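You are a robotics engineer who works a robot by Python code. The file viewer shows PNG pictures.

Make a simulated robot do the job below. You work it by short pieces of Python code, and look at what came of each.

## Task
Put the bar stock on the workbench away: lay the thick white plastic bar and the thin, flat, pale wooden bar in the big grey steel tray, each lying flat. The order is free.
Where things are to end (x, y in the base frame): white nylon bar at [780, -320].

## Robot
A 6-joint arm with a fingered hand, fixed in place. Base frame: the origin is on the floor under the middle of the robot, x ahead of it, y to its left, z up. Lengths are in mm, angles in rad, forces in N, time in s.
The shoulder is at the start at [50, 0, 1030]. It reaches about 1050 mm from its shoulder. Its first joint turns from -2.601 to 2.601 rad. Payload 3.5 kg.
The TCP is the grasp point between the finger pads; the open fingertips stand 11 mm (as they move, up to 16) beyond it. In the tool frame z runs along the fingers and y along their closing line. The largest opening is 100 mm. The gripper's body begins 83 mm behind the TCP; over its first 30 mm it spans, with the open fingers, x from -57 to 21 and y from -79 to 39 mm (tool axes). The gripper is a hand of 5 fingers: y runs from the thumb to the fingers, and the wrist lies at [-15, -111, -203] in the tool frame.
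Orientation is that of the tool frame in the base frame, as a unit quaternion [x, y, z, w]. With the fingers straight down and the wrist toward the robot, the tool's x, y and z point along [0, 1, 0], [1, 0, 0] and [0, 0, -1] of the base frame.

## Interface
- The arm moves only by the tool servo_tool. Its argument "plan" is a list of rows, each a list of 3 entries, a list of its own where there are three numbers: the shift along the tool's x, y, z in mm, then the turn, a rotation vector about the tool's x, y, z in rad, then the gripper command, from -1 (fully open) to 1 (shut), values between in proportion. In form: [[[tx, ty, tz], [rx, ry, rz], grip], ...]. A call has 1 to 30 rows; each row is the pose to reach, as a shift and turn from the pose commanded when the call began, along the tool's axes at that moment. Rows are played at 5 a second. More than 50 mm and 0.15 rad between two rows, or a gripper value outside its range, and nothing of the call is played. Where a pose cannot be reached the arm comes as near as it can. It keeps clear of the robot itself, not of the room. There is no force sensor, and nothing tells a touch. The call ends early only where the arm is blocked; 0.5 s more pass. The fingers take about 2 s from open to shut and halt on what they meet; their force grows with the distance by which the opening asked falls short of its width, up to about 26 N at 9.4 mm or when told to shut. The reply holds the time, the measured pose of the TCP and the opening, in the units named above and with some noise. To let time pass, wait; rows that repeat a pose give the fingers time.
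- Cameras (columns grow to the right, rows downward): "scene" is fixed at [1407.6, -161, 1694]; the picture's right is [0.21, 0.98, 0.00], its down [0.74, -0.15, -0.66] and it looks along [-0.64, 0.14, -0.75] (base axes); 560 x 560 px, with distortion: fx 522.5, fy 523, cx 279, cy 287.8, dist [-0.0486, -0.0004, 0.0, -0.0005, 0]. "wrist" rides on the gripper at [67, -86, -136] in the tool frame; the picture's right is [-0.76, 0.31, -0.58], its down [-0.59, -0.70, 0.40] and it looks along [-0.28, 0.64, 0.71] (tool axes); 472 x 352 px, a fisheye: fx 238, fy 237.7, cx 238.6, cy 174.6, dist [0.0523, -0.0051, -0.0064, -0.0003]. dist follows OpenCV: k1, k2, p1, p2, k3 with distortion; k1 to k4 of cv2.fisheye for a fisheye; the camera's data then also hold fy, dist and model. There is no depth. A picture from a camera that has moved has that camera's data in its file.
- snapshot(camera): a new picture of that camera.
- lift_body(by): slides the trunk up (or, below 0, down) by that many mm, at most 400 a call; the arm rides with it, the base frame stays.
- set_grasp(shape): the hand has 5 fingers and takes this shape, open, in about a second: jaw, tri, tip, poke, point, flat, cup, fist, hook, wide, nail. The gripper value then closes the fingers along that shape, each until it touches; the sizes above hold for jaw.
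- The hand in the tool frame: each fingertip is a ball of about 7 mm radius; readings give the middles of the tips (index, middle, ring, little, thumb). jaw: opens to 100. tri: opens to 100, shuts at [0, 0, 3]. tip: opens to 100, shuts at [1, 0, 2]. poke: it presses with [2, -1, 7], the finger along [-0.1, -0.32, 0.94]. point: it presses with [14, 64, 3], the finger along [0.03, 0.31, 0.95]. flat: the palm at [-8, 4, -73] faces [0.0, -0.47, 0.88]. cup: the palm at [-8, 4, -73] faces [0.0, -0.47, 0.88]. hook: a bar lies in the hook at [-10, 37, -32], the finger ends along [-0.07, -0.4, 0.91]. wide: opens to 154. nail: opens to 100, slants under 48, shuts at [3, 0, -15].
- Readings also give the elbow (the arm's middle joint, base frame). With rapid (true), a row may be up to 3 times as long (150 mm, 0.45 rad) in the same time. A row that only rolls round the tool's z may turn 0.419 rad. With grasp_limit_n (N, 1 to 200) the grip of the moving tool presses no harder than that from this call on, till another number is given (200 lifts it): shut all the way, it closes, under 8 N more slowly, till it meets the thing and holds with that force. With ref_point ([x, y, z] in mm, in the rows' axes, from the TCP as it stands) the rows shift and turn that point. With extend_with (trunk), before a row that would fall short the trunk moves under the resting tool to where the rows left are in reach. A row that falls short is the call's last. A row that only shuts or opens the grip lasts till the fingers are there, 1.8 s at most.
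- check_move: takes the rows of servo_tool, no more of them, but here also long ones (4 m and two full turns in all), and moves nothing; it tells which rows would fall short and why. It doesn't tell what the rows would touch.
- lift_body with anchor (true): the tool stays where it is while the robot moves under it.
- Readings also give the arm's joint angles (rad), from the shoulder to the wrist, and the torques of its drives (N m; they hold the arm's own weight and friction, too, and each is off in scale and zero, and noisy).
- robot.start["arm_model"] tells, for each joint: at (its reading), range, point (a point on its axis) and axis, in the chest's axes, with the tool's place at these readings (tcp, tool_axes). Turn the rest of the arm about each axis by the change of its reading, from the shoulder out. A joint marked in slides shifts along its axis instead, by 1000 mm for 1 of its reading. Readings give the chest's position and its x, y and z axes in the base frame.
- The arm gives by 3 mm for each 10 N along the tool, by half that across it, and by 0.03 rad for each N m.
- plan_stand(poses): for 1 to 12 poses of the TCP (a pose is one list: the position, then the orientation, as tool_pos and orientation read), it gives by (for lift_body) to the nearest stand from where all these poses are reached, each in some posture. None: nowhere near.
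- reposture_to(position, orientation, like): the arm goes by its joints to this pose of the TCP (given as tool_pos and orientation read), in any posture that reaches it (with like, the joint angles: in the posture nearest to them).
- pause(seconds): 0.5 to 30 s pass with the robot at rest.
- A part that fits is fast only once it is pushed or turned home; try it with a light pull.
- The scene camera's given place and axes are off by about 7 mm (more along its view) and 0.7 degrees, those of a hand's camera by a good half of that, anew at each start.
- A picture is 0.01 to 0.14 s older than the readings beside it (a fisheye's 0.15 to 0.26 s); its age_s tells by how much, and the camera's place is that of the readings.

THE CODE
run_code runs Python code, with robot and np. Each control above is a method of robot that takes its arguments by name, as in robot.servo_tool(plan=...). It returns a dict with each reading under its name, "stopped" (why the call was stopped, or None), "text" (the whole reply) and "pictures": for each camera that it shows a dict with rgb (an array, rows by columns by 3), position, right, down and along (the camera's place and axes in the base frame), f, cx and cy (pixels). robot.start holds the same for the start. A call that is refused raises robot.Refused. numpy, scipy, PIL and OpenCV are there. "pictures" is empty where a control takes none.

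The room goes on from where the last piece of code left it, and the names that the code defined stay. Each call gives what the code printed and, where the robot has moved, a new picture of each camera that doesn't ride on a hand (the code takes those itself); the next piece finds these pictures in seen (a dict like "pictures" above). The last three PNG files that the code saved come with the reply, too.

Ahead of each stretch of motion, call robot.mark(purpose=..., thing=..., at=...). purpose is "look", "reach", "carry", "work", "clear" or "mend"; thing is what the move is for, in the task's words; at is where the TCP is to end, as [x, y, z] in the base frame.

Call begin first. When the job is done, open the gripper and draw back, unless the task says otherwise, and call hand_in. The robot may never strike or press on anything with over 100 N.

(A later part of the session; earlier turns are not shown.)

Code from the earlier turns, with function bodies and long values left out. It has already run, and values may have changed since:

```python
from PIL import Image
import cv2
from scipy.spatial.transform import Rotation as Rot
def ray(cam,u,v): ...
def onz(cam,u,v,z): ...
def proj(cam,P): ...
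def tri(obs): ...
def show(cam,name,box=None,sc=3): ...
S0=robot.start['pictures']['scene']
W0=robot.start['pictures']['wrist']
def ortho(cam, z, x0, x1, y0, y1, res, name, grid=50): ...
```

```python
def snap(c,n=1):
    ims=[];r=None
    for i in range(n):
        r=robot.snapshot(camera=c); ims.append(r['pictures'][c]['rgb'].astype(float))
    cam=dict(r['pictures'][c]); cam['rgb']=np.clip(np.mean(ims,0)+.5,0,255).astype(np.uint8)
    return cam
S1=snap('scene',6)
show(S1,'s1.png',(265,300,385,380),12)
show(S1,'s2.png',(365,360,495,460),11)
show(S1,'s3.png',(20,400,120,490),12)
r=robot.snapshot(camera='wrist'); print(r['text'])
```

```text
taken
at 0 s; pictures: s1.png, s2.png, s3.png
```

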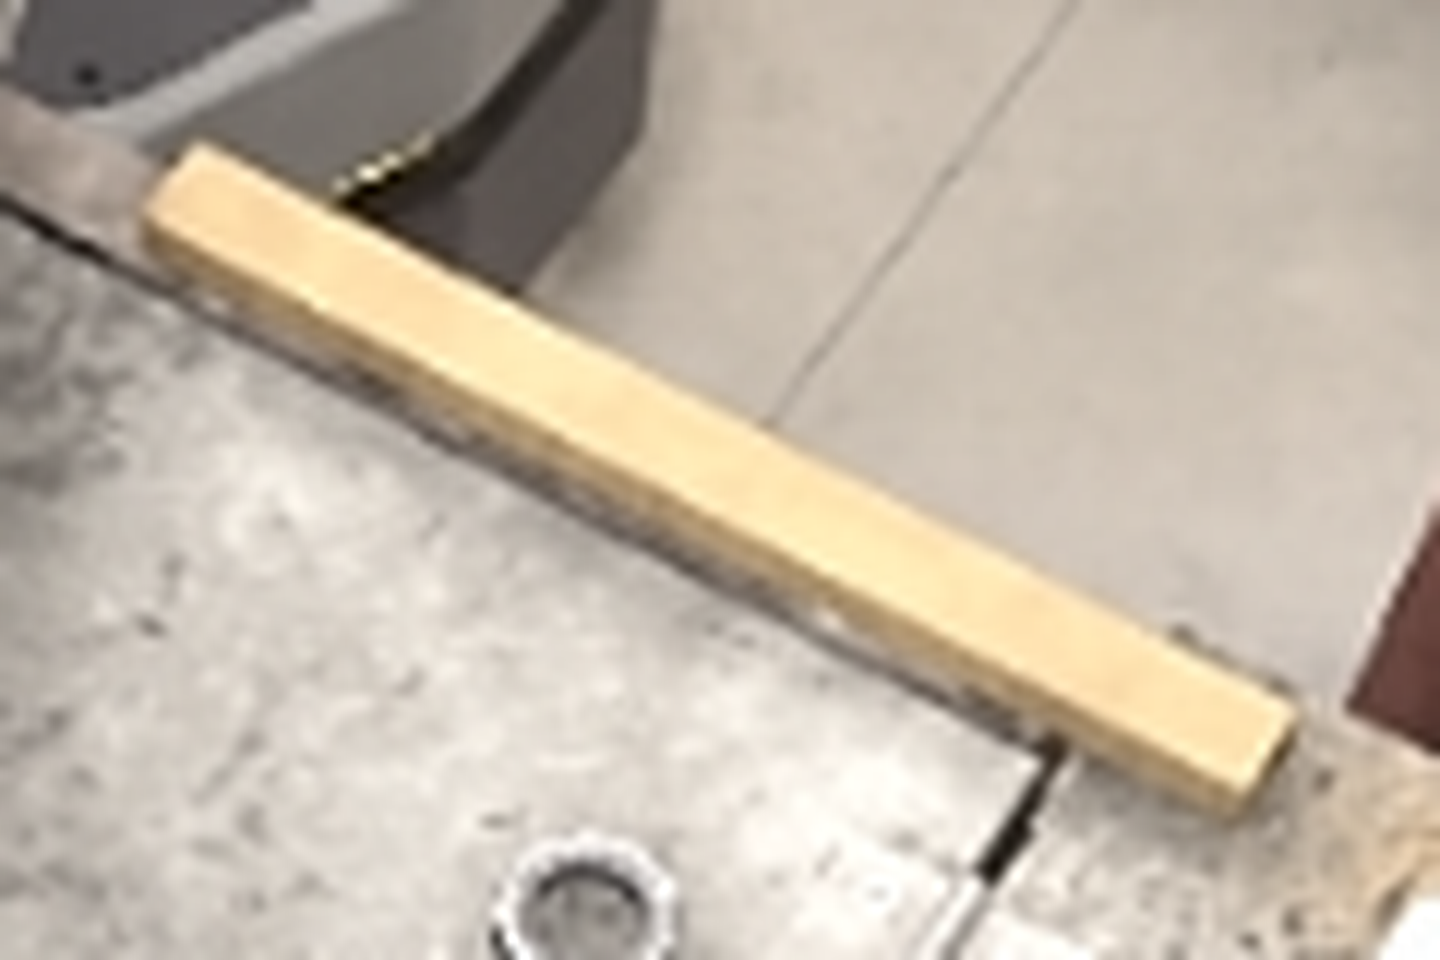

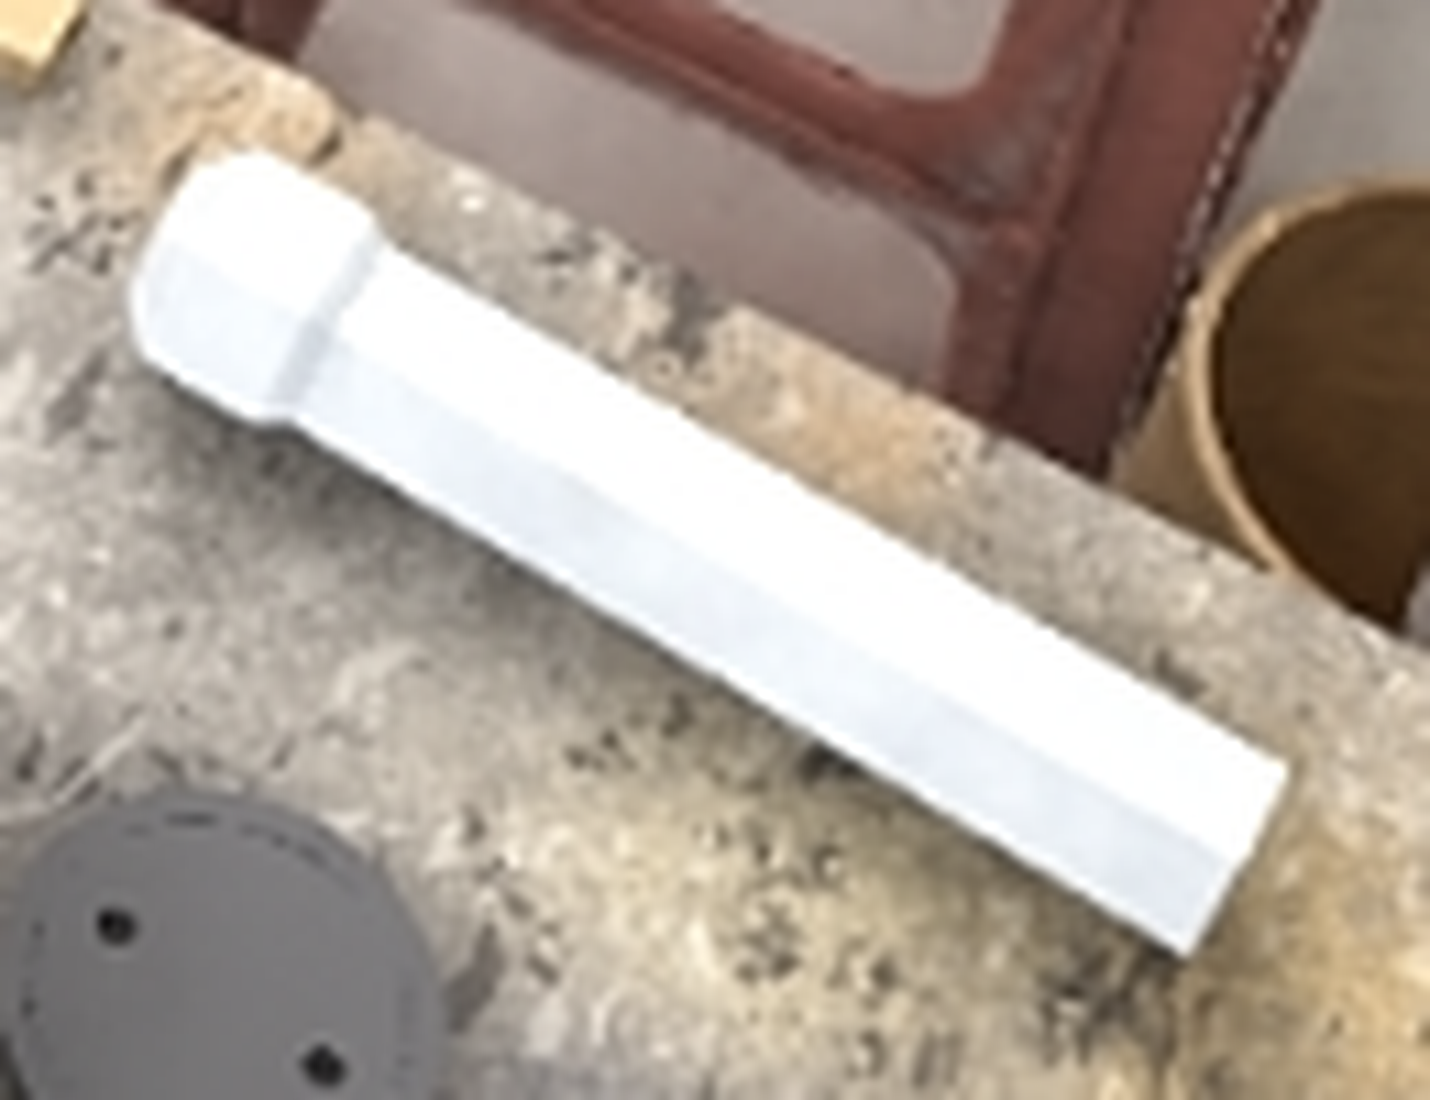

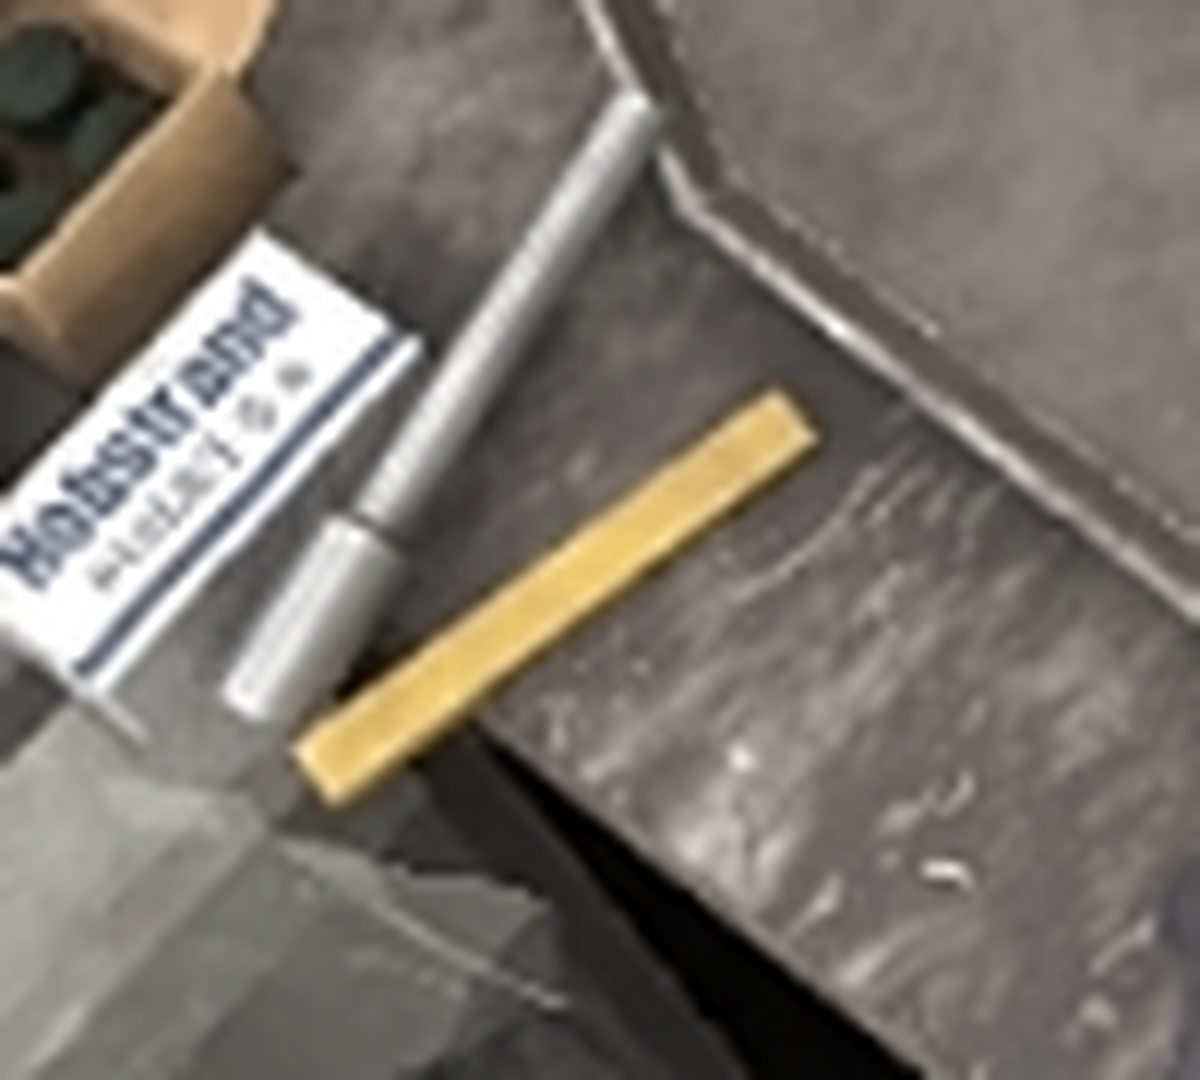

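```python
def px(p,box,sc): return (box[0]+p[0]/sc-0.5, box[1]+p[1]/sc-0.5)
b=(265,300)
WA,WB,WC,WD,WB2,WC2=[px(p,b,12) for p in [(200,143),(142,212),(1242,797),(1298,715),(145,250),(1228,822)]]
for z in (807,810):
    P=[onz(S1,*p,z) for p in (WA,WB,WC,WD)]
    print(z,P,np.mean(P,0),np.linalg.norm(P[0]-P[1]),np.linalg.norm(P[2]-P[3]),np.linalg.norm(P[1]-P[2]),np.degrees(np.arctan2(*(P[2]-P[1])[[1,0]])))
print([onz(S1,*p,797) for p in (WB2,WC2)])
b=(365,360)
for p,z in [((1288,770),835),((1245,862),835),((1187,957),818),((385,240),835),((338,325),835),((295,425),818),((165,245),840),((235,160),840),((135,330),818)]:
    print(p,onz(S1,*px(p,b,11),z))
def Rz_tool(yaw,phi=0,psi=0):
    # yaw: direction of the bar (tool x); phi: fingers lean along +bar; psi: fingers lean toward tool +y
    bx=np.array([np.cos(yaw),np.sin(yaw),0]); z=np.array([0,0,-1.]); y=np.cross(z,bx)
    R=np.c_[bx,y,z]
    return R@Rot.from_rotvec([0,phi,0]).as_matrix()@Rot.from_rotvec([-psi,0,0]).as_matrix()
WR=np.array([-15,-111,-203.])
def reach(p,R): w=np.array(p)+R@WR; return np.hypot(w[0]-50,w[1]),w
print(Rz_tool(np.radians(90)))
for ph in (0,20,30,35,40,45):
    print(ph,[ (ps,round(reach([1000,207,822],Rz_tool(np.radians(40),np.radians(ph),np.radians(ps)))[0])) for ps in (0,10,20,30,40)])
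print('wood',reach([805,60,806],Rz_tool(np.radians(45))))
print('tray',reach([780,-320,820],Rz_tool(np.radians(45))),reach([850,-350,820],Rz_tool(np.radians(45))))
```

```text
807 [array([715.4, -11. , 807. ]), array([728.7, -24.5, 807. ]), array([887.3, 130. , 807. ]), array([873.8, 144.3, 807. ])] [801.3  59.7 807. ] 18.93238720124977 19.72858036794654 221.42755782813316 44.23491205284052
810 [array([717.7, -11.5, 810. ]), array([731. , -24.9, 810. ]), array([889.1, 129. , 810. ]), array([875.6, 143.3, 810. ])] [803.3  59.  810. ] 18.868354324582747 19.661854616983995 220.67864838790263 44.23491205284052
[array([729.6, -24.1, 797. ]), array([885.7, 129.4, 797. ])]
(1288, 770) [1074.1  278.   835. ]
(1245, 862) [1087.4  264.1  835. ]
(1187, 957) [1094.2  256.   818. ]
(385, 240) [949.1 168.7 835. ]
(338, 325) [963.2 155.  835. ]
(295, 425) [971.4 147.2 818. ]
(165, 245) [944.8 129.4 840. ]
(235, 160) [931.2 146.8 840. ]
(135, 330) [948.  126.3 818. ]
[[ 0.  1.  0.]
 [ 1. -0.  0.]
 [ 0.  0. -1.]]
0 [(0, 912), (10, 900), (20, 890), (30, 883), (40, 878)]
20 [(0, 849), (10, 843), (20, 842), (30, 845), (40, 851)]
30 [(0, 821), (10, 818), (20, 820), (30, 828), (40, 840)]
35 [(0, 808), (10, 806), (20, 810), (30, 820), (40, 834)]
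40 [(0, 796), (10, 795), (20, 801), (30, 813), (40, 830)]
45 [(0, 785), (10, 785), (20, 793), (30, 806), (40, 825)]
wood (np.float64(678.0728087238983), array([ 715.9,  127.9, 1009. ]))
tray (np.float64(688.7103860817123), array([ 690.9, -252.1, 1023. ])) (np.float64(764.837039647699), array([ 760.9, -282.1, 1023. ]))
at 0 s; pictures: none, as the robot has not moved
```

```python
from scipy.spatial.transform import Slerp
from scipy.interpolate import PchipInterpolator
last={'r':robot.start}; G={'g':-1.0}
def pose(r=None):
    r=r or last['r']; return np.array(r['tool_pos'],float),Rot.from_quat(r['orientation']).as_matrix()
def rep(r):
    last['r']=r
    for k in ('stopped','time','tool_pos','orientation','opening','fingertips','joint angles','joint torques','chest position'): print(k,':',r.get(k))
def rows_from(poses):
    p0,R0=pose()
    return [[[float(a) for a in R0.T@(np.array(p)-p0)],[float(a) for a in Rot.from_matrix(R0.T@R).as_rotvec()],float(np.clip(g,-1,1))] for p,R,g in poses]
def path(wps,step=38,rstep=0.11,nmin=2):
    # smooth path from the present pose through waypoints (p,R,g), eased at both ends
    p0,R0=pose(); W=[(p0,R0,G['g'])]+[(np.array(p,float),R,g) for p,R,g in wps]
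    d=[max(np.linalg.norm(b[0]-a[0])/step,Rot.from_matrix(a[1].T@b[1]).magnitude()/rstep,1e-3) for a,b in zip(W,W[1:])]
    s=np.r_[0,np.cumsum(d)]
    f=PchipInterpolator(s,np.array([w[0] for w in W])); sl=Slerp(s,Rot.from_matrix([w[1] for w in W]))
    n=max(nmin,int(np.ceil(s[-1]))+(2 if s[-1]>3 else 0))
    v=np.ones(n)
    if n>=5: v[0]=v[-1]=0.35; v[1]=v[-2]=0.75
    t=np.clip(np.cumsum(v)/v.sum()*s[-1],0,s[-1])
    return [(f(x),sl(x).as_matrix(),np.interp(x,s,[w[2] for w in W])) for x in t]
def go(poses,**kw):
    r=robot.servo_tool(plan=rows_from(poses),**kw); G['g']=poses[-1][2]; rep(r); return r
def chk(poses): print(robot.check_move(plan=rows_from(poses))['text'])
def gval(o): return 1-2*o/100.
robot.mark(purpose='reach',thing='thin, flat, pale wooden bar',at=[801,60,809])
r=robot.set_grasp(shape='tri'); rep(r); print(r['text'])
Rw=Rz_tool(np.radians(44.2))
P1=path([([775,85,945],Rw,gval(50))])
chk(P1); print(len(P1))
Wt=snap('wrist',3); show(Wt,'w0.png')
```

```text
stopped : None
time : 0.9
tool_pos : [506.0, 349.9, 1145.3]
orientation : [0.707, 0.707, 0.0, 0.001]
opening : 99.7
fingertips : [[8.5, 55.3, 0.0], [-8.8, 57.0, 3.4], [-24.5, -14.9, -34.2], [-35.1, -13.8, -42.5], [-0.2, -57.7, 3.5]]
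joint angles : [-0.766, 2.155, 0.0, 0.096, -0.433, -1.649, 0.62]
joint torques : [0.1, 12.36, -0.68, 8.94, -0.4, 0.69, 0.18]
chest position : [-0.7, 1.4, 1029.9]
time: 0.9
tool_pos: [506.0, 349.9, 1145.3]
orientation: [0.707, 0.707, 0.0, 0.001]
opening: 99.7
shape: tri
fingertips: [[8.5, 55.3, 0.0], [-8.8, 57.0, 3.4], [-24.5, -14.9, -34.2], [-35.1, -13.8, -42.5], [-0.2, -57.7, 3.5]]
joint angles: [-0.766, 2.155, 0.0, 0.096, -0.433, -1.649, 0.62]
joint torques: [0.1, 12.36, -0.68, 8.94, -0.4, 0.69, 0.18]
elbow: [335.3, 275.2, 1295.6]
trunk travel left (down, up): [-525.0, 185.0]
chest position: [-0.7, 1.4, 1029.9]
chest axes: [[1.0, 0.0, 0.0011], [0.0, 1.0, -0.0014], [-0.0011, 0.0014, 1.0]]
every row is in reach
fingertips at the last pose, as now bent (base frame): [[822.0, 51.0, 944.0], [810.0, 38.0, 940.0], [749.0, 79.0, 979.0], [742.0, 70.0, 986.0], [737.0, 126.0, 941.0]]
14
at 1 s; pictures: scene, w0.png
```

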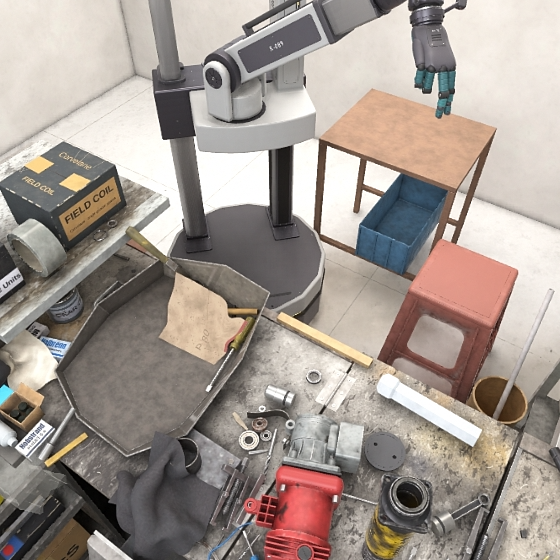

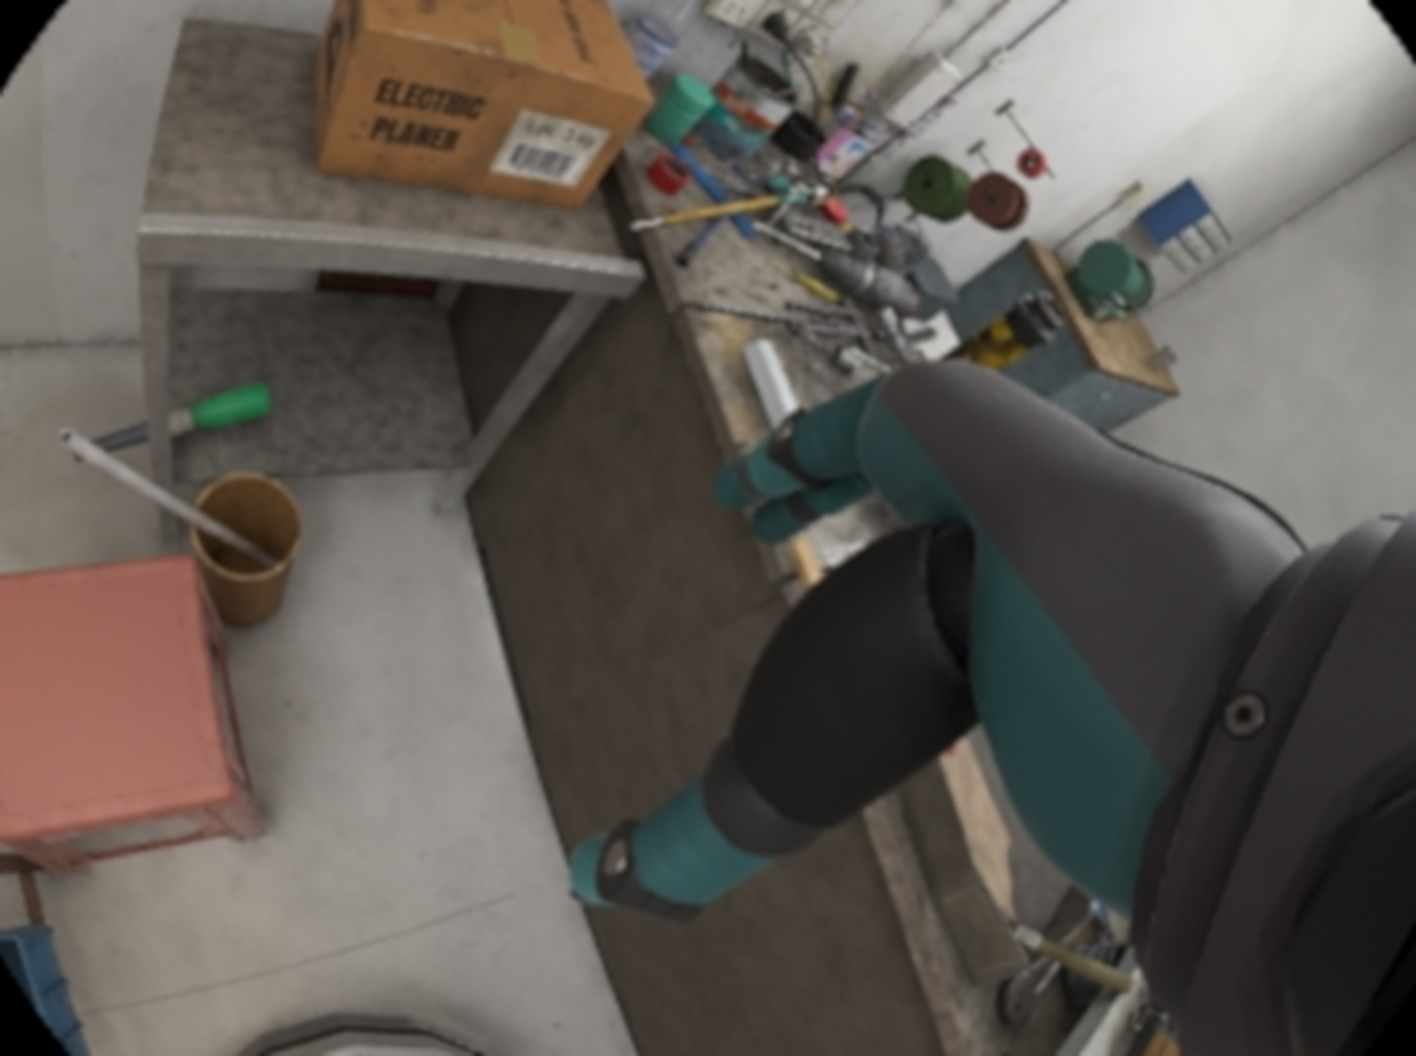

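```python
S2=seen['scene']; r0=last['r']
r=go(P1)
W1=snap('wrist',3); r1=last['r']; S3=snap('scene',3)
show(W1,'w1.png'); show(S3,'s1.png',(200,60,480,400),4)
```

```text
stopped : None
time : 4.8
tool_pos : [776.5, 85.1, 942.6]
orientation : [0.926, 0.377, 0.003, -0.001]
opening : 51.5
fingertips : [[9.1, 32.0, 4.1], [-9.2, 31.7, 3.9], [-24.0, -17.2, -41.0], [-33.7, -16.5, -48.9], [-0.1, -33.9, 3.0]]
joint angles : [-0.234, 1.745, 0.0, 0.187, -0.548, -1.401, 1.03]
joint torques : [0.28, 15.67, -0.43, 2.22, -0.61, 0.46, 0.19]
chest position : [-0.3, 1.0, 1031.0]
at 5 s; pictures: scene, w1.png, s1.png
```

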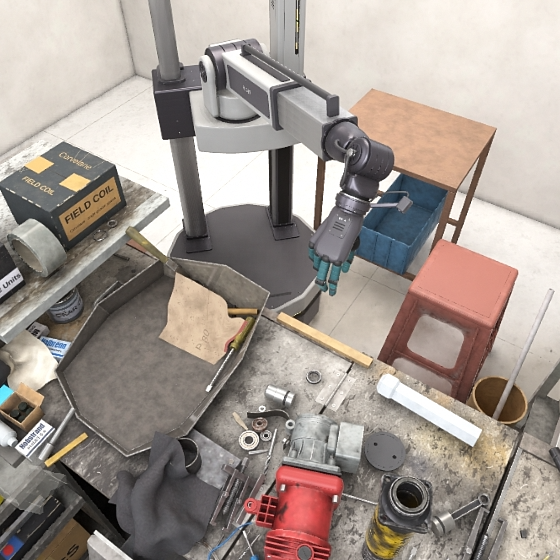

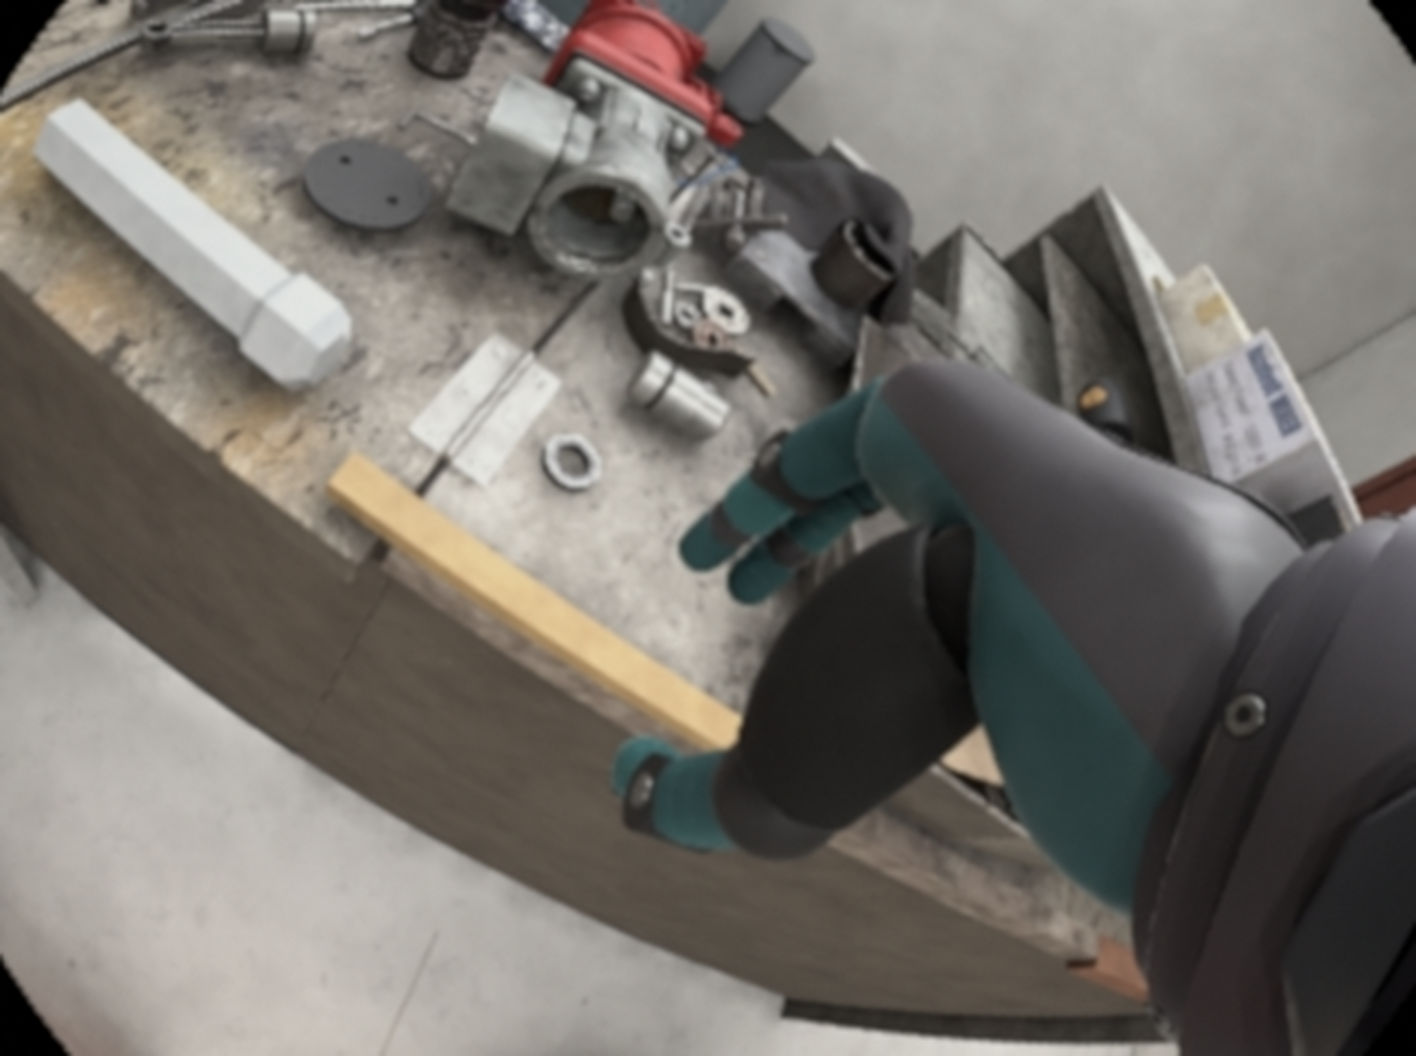

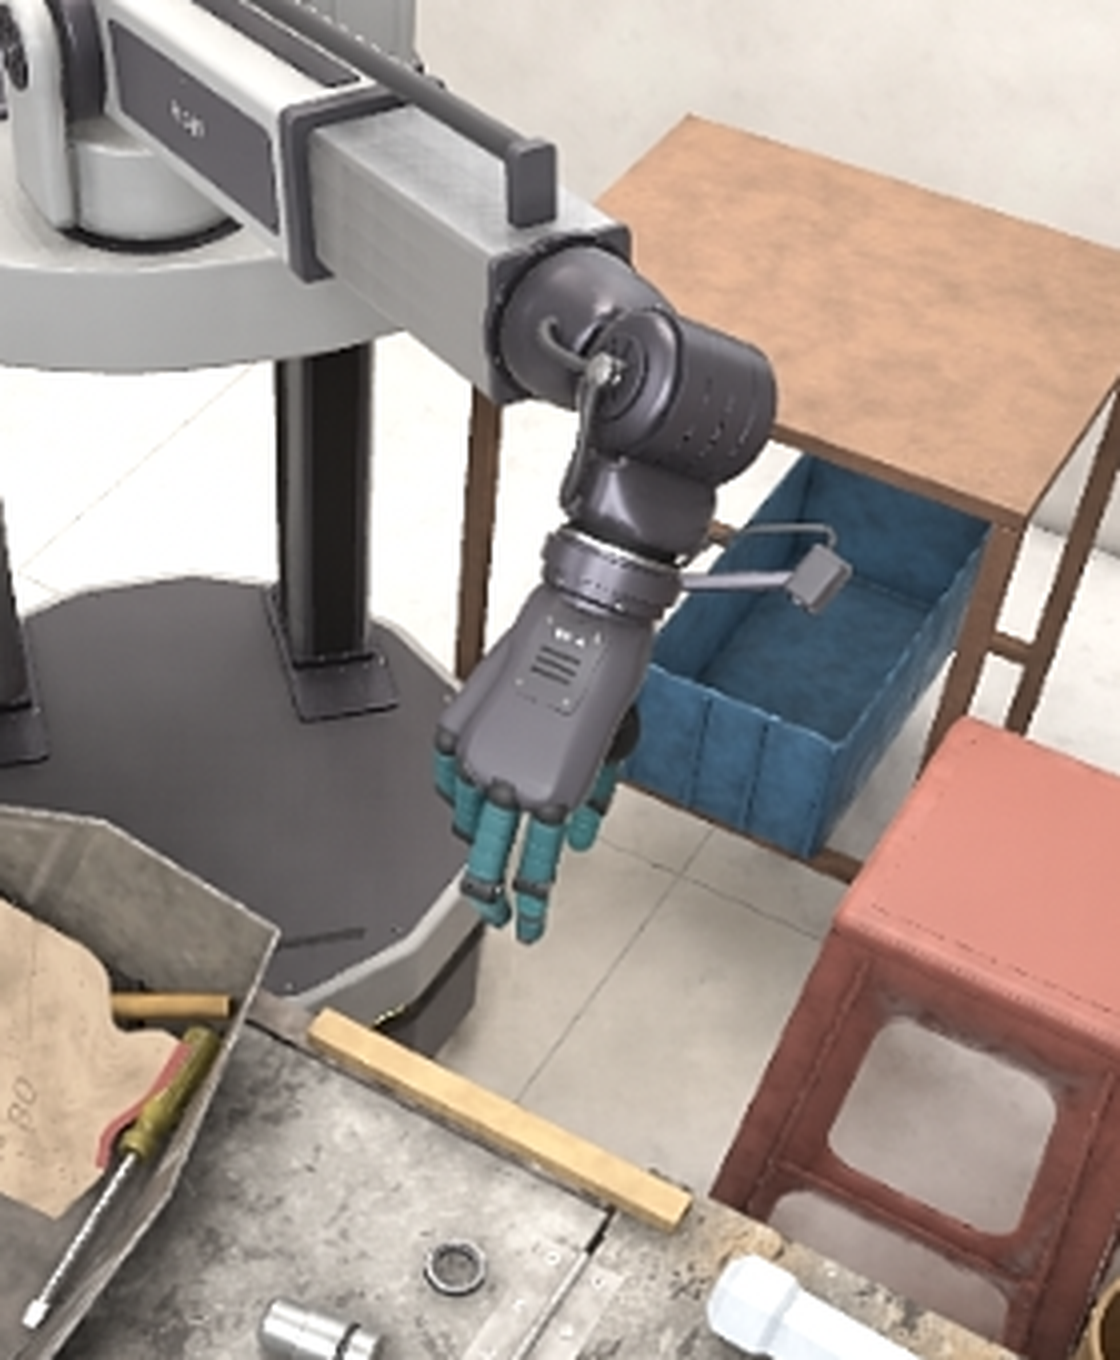

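```python
def crop(cam,box,sc,pts=None,gam=1.0):
    a=cam['rgb']
    if gam!=1: a=(255*(a/255.)**gam).astype(np.uint8)
    im=np.array(Image.fromarray(a).crop(box).resize(((box[2]-box[0])*sc,(box[3]-box[1])*sc),Image.BICUBIC))
    if pts is not None:
        for u,v in pts: cv2.drawMarker(im,(int(round((u-box[0]+.5)*sc)),int(round((v-box[1]+.5)*sc))),(255,0,0),cv2.MARKER_CROSS,12,1)
    return im
def tips(r):
    p,R=pose(r); return p+np.array(r['fingertips'])@R.T
Image.fromarray(crop(W1,(90,30,270,300),6,proj(W1,tips(r1)))).save('w1.png')
Image.fromarray(crop(S3,(295,250,415,470),7,proj(S3,tips(r1)))).save('s1.png')
a=crop(S2,(405,70,465,130),10,proj(S2,tips(r0))); b=crop(S3,(305,245,365,305),10,proj(S3,tips(r1)))
Image.fromarray(np.hstack([a,b])).save('s2.png')
print(proj(S2,tips(r0)),proj(S3,tips(r1)),proj(W1,tips(r1)),proj(Wt,tips(r0)))
```

```text
[[447.1 115.7]
 [439.  118.6]
 [421.4  84.1]
 [417.5  80.9]
 [420.8  90.1]] [[332.4 297.6]
 [324.2 293.4]
 [332.  258.5]
 [327.6 253.7]
 [345.2 274. ]] [[236.4 184.5]
 [253.2 197.5]
 [295.2 247.7]
 [315.3 251.2]
 [216.8 263.7]] [[249.2 161.8]
 [261.8 173.9]
 [290.1 245. ]
 [311.  248.4]
 [204.8 295.3]]
at 5 s; pictures: w1.png, s1.png, s2.png
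```

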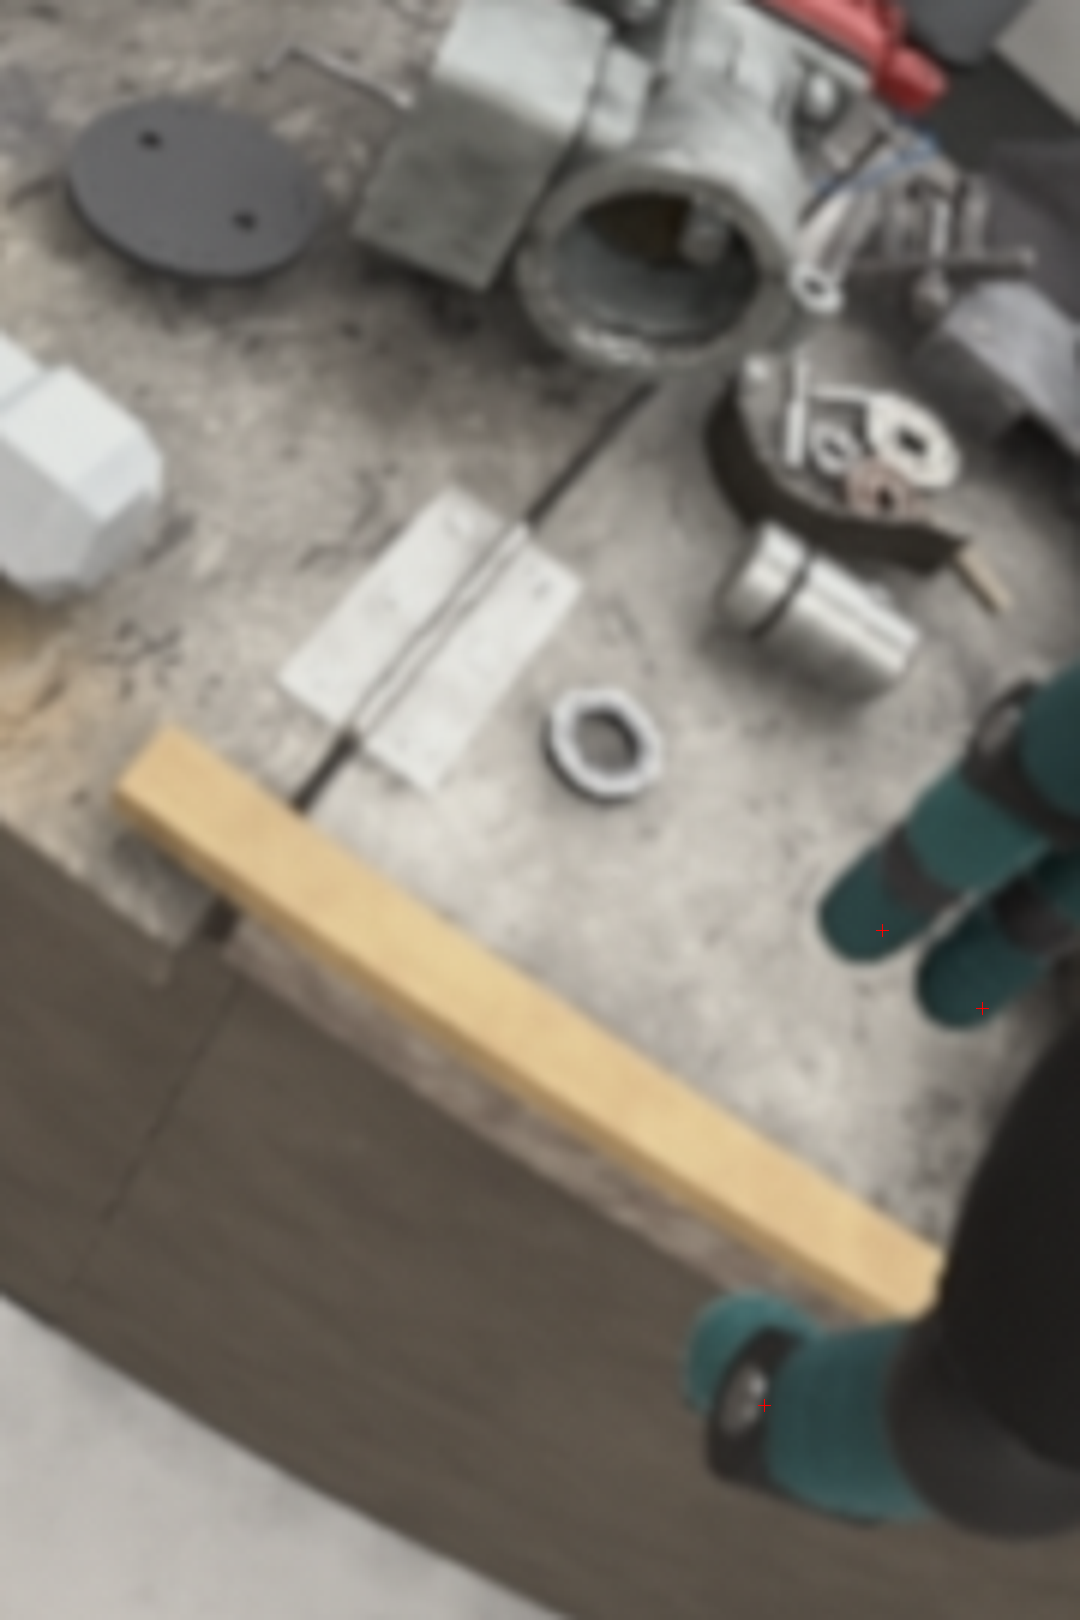

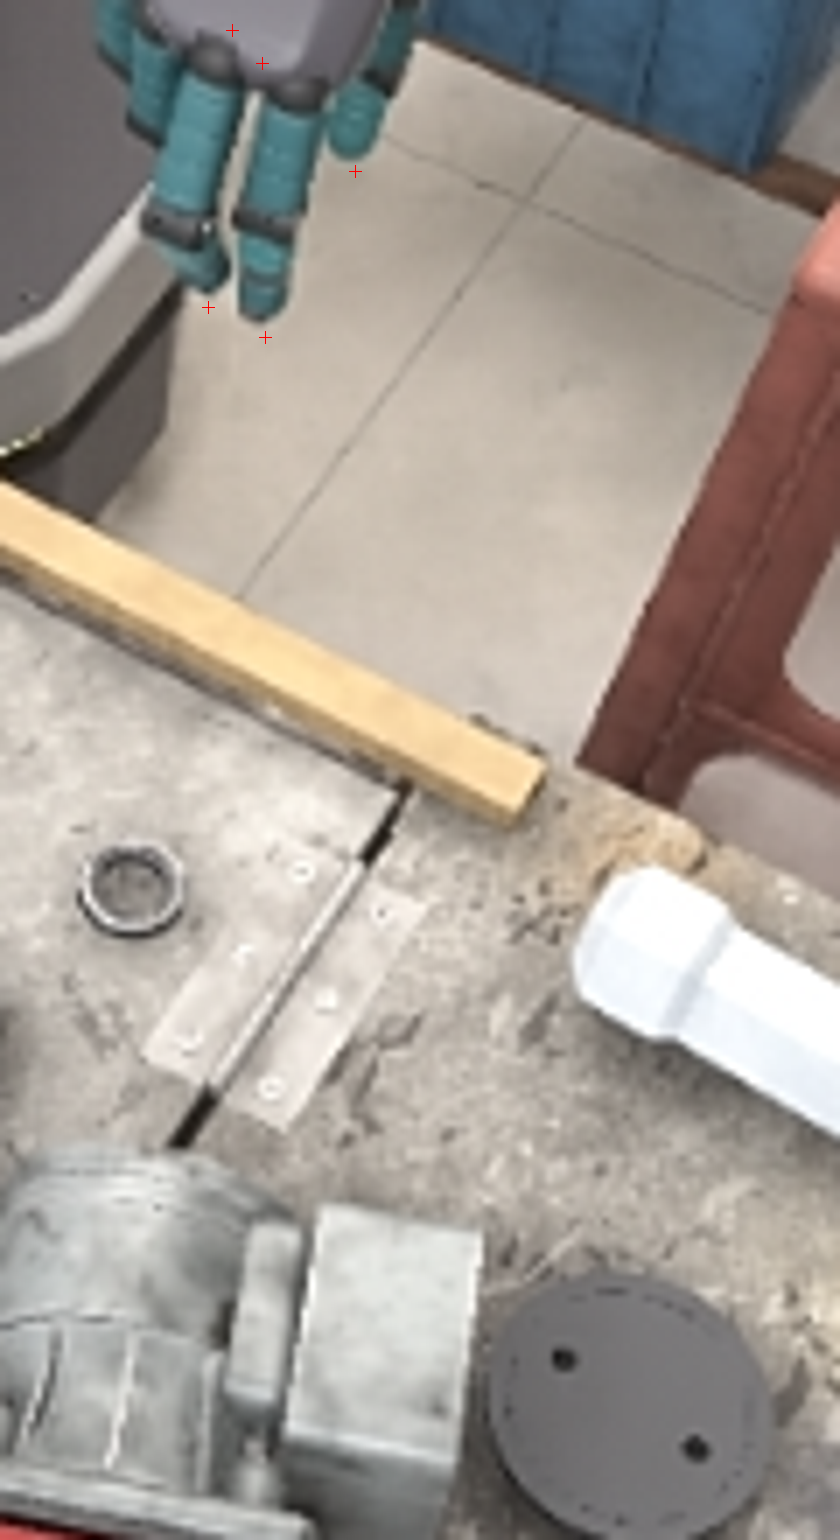

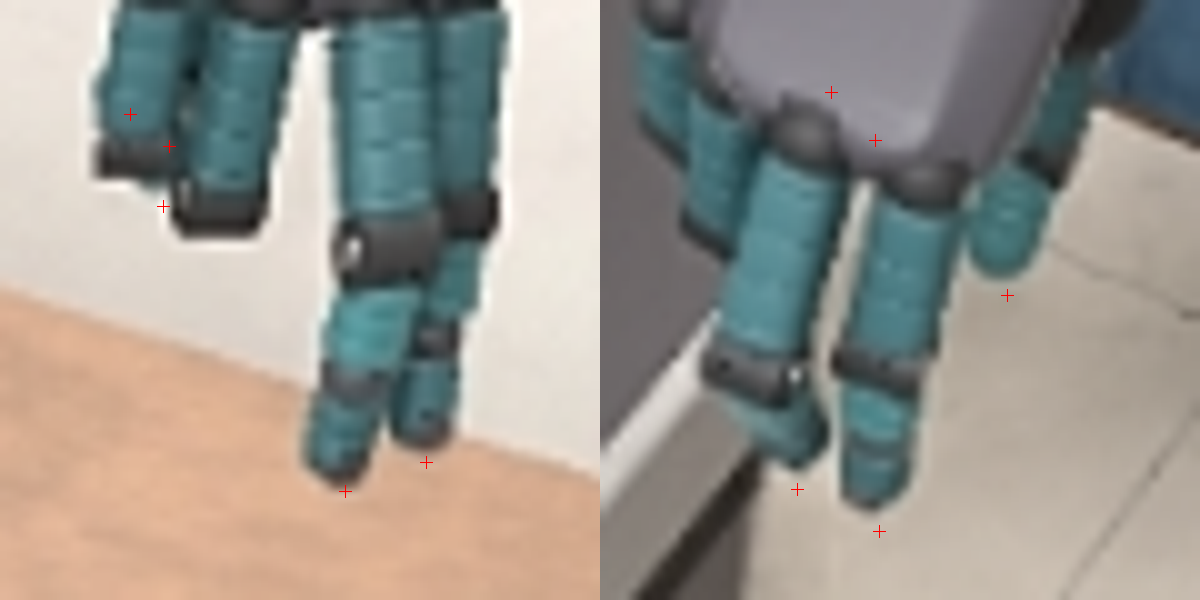

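```python
from scipy.optimize import least_squares
def adj(cam,d):
    # d: shift (3, camera axes, mm) and turn (3, camera axes, rad)
    R=np.array([cam['right'],cam['down'],cam['along']]).T
    U,_,V=np.linalg.svd(R);R=U@V
    R2=R@Rot.from_rotvec(d[3:]).as_matrix()
    c=dict(cam); c['position']=np.array(cam['position'])+R@d[:3]; c['right'],c['down'],c['along']=R2.T
    return c
w=lambda p:px(p,(90,30),6); s_=lambda p:px(p,(295,250),7); w3=lambda p:px(p,(0,0),3); s11=lambda p:px(p,(365,360),11)
CAM={'S':S3,'W1':W1,'W0':Wt}
FE={
'hole1':[('W1',w((150,139))),('S',s_((696,1448)))],
'hole2':[('W1',w((245,220))),('S',s_((564,1359)))],
'h1':[('W1',w((453,486))),('S',s_((284,1133)))],
'h2':[('W1',w((279,680))),('S',s_((430,908)))],
'h3':[('W1',w((582,582))),('S',s_((143,1057)))],
'nut':[('W1',w((604,743))),('S',s_((132,887)))],
'wC':[('W1',w((172,727))),('S',s_((516,814)))],
'wD':[('W1',w((117,785))),('S',s_((546,767)))],
'b1':[('W1',w((527,527))),('S',s_((213,1088)))],
'b2':[('W1',w((355,733))),('S',s_((362,860)))],
'j1':[('W1',w((433,72))),('S',s_((483,1233)))],
'j2':[('W1',w((556,147))),('S',s_((322,1207)))],
'e1':[('W1',w3((80,99))),('S',s11((1245,862))),('W0',px((412,330),(215,80),10))],
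'e2':[('W1',w3((50,115))),('S',s11((1288,770))),('W0',px((372,332),(215,80),10))],
'ferrule':[('S',(171,266.5)),('W0',(342,312))],
'rim':[('S',(226,265)),('W0',(324.5,289))],
'pipe':[('S',(551,290)),('W0',w3((67,437)))],
}
T0=tips(r0);T1=tips(r1)
KN=[('S',T0[0],px((421,416),(405,70),10),0.8),('S',T0[1],px((337,452),(405,70),10),0.8),
    ('S',T1[0],px((273,476),(305,245),10),0.7),('S',T1[1],px((195,437),(305,245),10),0.7),('S',T1[4],px((401,245),(305,245),10),0.7),
    ('W1',T1[0],w((866,917)),1.5),('W1',T1[1],w((962,983)),1.5),('W1',T1[4],w((750,1355)),2.5),
    ('W0',T0[0],w3((737,487)),1.5),('W0',T0[1],w3((774,521)),1.5),('W0',T0[4],w3((603,868)),2.5)]
def BA(verbose=True):
    names=list(FE); X0=[tri([(CAM[c],*p) for c,p in FE[n]])[0] for n in names]
    wv=[c for c in CAM if c!='S']
    def cams(x):
        C={'S':adj(CAM['S'],x[:6])}
        for i,c in enumerate(wv): C[c]=adj(CAM[c],x[6:12]+x[12+6*i:18+6*i])
        return C
    n0=12+6*len(wv)
    def f(x):
        C=cams(x); P=x[n0:].reshape(-1,3); e=[x[:3]/[6,6,10],x[3:6]/0.010,x[6:9]/3.5,x[9:12]/0.007]
        for i in range(len(wv)): e+= [x[12+6*i:15+6*i]/0.5,x[15+6*i:18+6*i]/0.002]
        for n,p in zip(names,P):
            for c,uv in FE[n]: e.append((proj(C[c],p)[0]-uv)/0.6)
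        for c,p,uv,sg in KN: e.append((proj(C[c],p)[0]-uv)/sg)
        return np.concatenate(e)
    x0=np.r_[np.zeros(n0),np.ravel(X0)]
    sc=np.r_[np.tile([1,1,1,.002,.002,.002],n0//6),np.ones(len(x0)-n0)]
    o=least_squares(f,x0,x_scale=sc,loss='soft_l1',f_scale=1.5); x=o.x; C=cams(x); P=dict(zip(names,x[n0:].reshape(-1,3)))
    cov=np.linalg.inv(o.jac.T@o.jac); sd=np.sqrt(np.diag(cov))[n0:].reshape(-1,3)
    if verbose:
        print('scene',x[:3],np.degrees(x[3:6]).round(2).tolist(),'wrist',x[6:9],np.degrees(x[9:12]).round(2).tolist())
        for n,q in zip(names,sd): print(n,P[n],q,[(c,proj(C[c],P[n])[0]-uv) for c,uv in FE[n]])
        for c,p,uv,sg in KN: print(c,proj(C[c],p)[0]-uv)
    return x[:6],x[6:12],C,P
dS,dW,C,PT=BA()
```

```text
scene [  3.1   3.2 -10.3] [-0.41, -0.19, 0.01] wrist [ 2.1  1.4 -7.8] [-0.1, 0.23, 0.09]
hole1 [1093.1  112.5  812.1] [1.9 1.6 2.4] [('W1', array([0.1, 0.1])), ('S', array([0.1, 0. ]))]
hole2 [1063.4   87.3  812. ] [1.8 1.5 2.3] [('W1', array([0.1, 0. ])), ('S', array([0.1, 0. ]))]
h1 [981.6  36.6 801.2] [1.6 1.4 2.2] [('W1', array([0., 0.])), ('S', array([0., 0.]))]
h2 [922.8  95.1 802. ] [1.4 1.2 2.1] [('W1', array([-0.2, -0.1])), ('S', array([-0.3, -0.1]))]
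h3 [951.4   5.1 801. ] [1.5 1.4 2.1] [('W1', array([0.1, 0. ])), ('S', array([0.1, 0. ]))]
nut [900.6  14.8 804.3] [1.4 1.3 2.1] [('W1', array([0.2, 0.1])), ('S', array([0.2, 0.1]))]
wC [905.3 125.  814.1] [1.3 1.1 2.1] [('W1', array([-0., -0.])), ('S', array([-0., -0.]))]
wD [892.5 138.6 814.5] [1.3 1.1 2.1] [('W1', array([0.1, 0. ])), ('S', array([0.2, 0. ]))]
b1 [966.2  20.2 805.1] [1.5 1.4 2.1] [('W1', array([-0.1, -0.1])), ('S', array([-0.2, -0.1]))]
b2 [906.   80.4 805.6] [1.3 1.2 2.1] [('W1', array([0.1, 0. ])), ('S', array([0.1, 0. ]))]
j1 [1054.6   59.5  878.2] [1.7 1.4 1.9] [('W1', array([-0.2, -0.1])), ('S', array([-0.2, -0. ]))]
j2 [1038.4   25.1  874. ] [1.7 1.5 1.9] [('W1', array([0.4, 0.2])), ('S', array([0.5, 0.1]))]
e1 [1101.3  261.7  835.2] [1.9 1.9 2.3] [('W1', array([-0.4, -0.1])), ('S', array([-0.1,  0.1])), ('W0', array([0.4, 0.8]))]
e2 [1088.1  275.1  835.2] [1.8 2.  2.3] [('W1', array([-0.5, -0. ])), ('S', array([-0.3,  0.2])), ('W0', array([0.6, 0. ]))]
ferrule [ 608.2 -234.8  871.7] [2.6 2.2 2.8] [('S', array([-0.3, -0.3])), ('W0', array([-0.5, -0.5]))]
rim [ 640.8 -116.9  883.2] [2.1 1.8 2.3] [('S', array([0.1, 0.1])), ('W0', array([0.1, 0.1]))]
pipe [626.  807.4 562.1] [3.3 4.5 6.3] [('S', array([ 0., -0.])), ('W0', array([0., 0.]))]
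S [-0.5  0.4]
S [-0.1 -0.3]
S [0.2 0. ]
S [-0.1 -0.3]
S [ 0.2 -0.2]
W1 [-0.4 -0.6]
W1 [-0.3  0.8]
W1 [-0.2  1.5]
W0 [-0.3 -1.3]
W0 [-0.3 -0.9]
W0 [ 1.4 -1. ]
at 5 s; pictures: none, as the robot has not moved
```

```python
Sc=adj(S1,dS); W1c=C['W1']
for z in (812,814):
    P=[onz(Sc,*p,z) for p in (WA,WB,WC,WD)]
    print(z,P,np.mean(P,0),np.degrees(np.arctan2(*(P[2]-P[1])[[1,0]])))
print('bottom',[onz(Sc,*p,800) for p in (WB2,WC2)],[onz(Sc,*p,802) for p in (WB2,WC2)])
print('wrist top edge',[onz(W1c,*w(p),814) for p in [(172,727),(560,1003),(940,1255),(117,785),(520,1075),(895,1318)]])
print('wrist bottom edge',[onz(W1c,*w(p),801) for p in [(125,820),(520,1105),(865,1322)]])
ortho(Sc,802,520,1060,-560,-20,0.45,'o0.png');
a=ortho(W1c,814,700,1150,-50,330,0.5,None); b=ortho(Sc,814,700,1150,-50,330,0.5,None)
Image.fromarray(np.hstack([a,b])).save('o1.png')
```

```text
812 [array([733.8, -15.6, 812. ]), array([747. , -28.9, 812. ]), array([904.3, 125.3, 812. ]), array([890.9, 139.4, 812. ])] [819.  55. 812.] 44.42134853154595
814 [array([735.3, -15.9, 814. ]), array([748.5, -29.2, 814. ]), array([905.5, 124.6, 814. ]), array([892.1, 138.8, 814. ])] [820.3  54.6 814. ] 44.42134853154596
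bottom [array([746.5, -28.4, 800. ]), array([901.6, 125.3, 800. ])] [array([747.9, -28.7, 802. ]), array([902.7, 124.6, 802. ])]
wrist top edge [array([905.4, 125. , 814. ]), array([833.3,  52.2, 814. ]), array([755. , -25.8, 814. ]), array([892.8, 138.6, 814. ]), array([819.1,  66.3, 814. ]), array([744.7,  -6.7, 814. ])]
wrist bottom edge [array([890.8, 135.4, 801. ]), array([815.3,  62.1, 801. ]), array([745.6,  -7.5, 801. ])]
at 5 s; pictures: o0.png, o1.png
```

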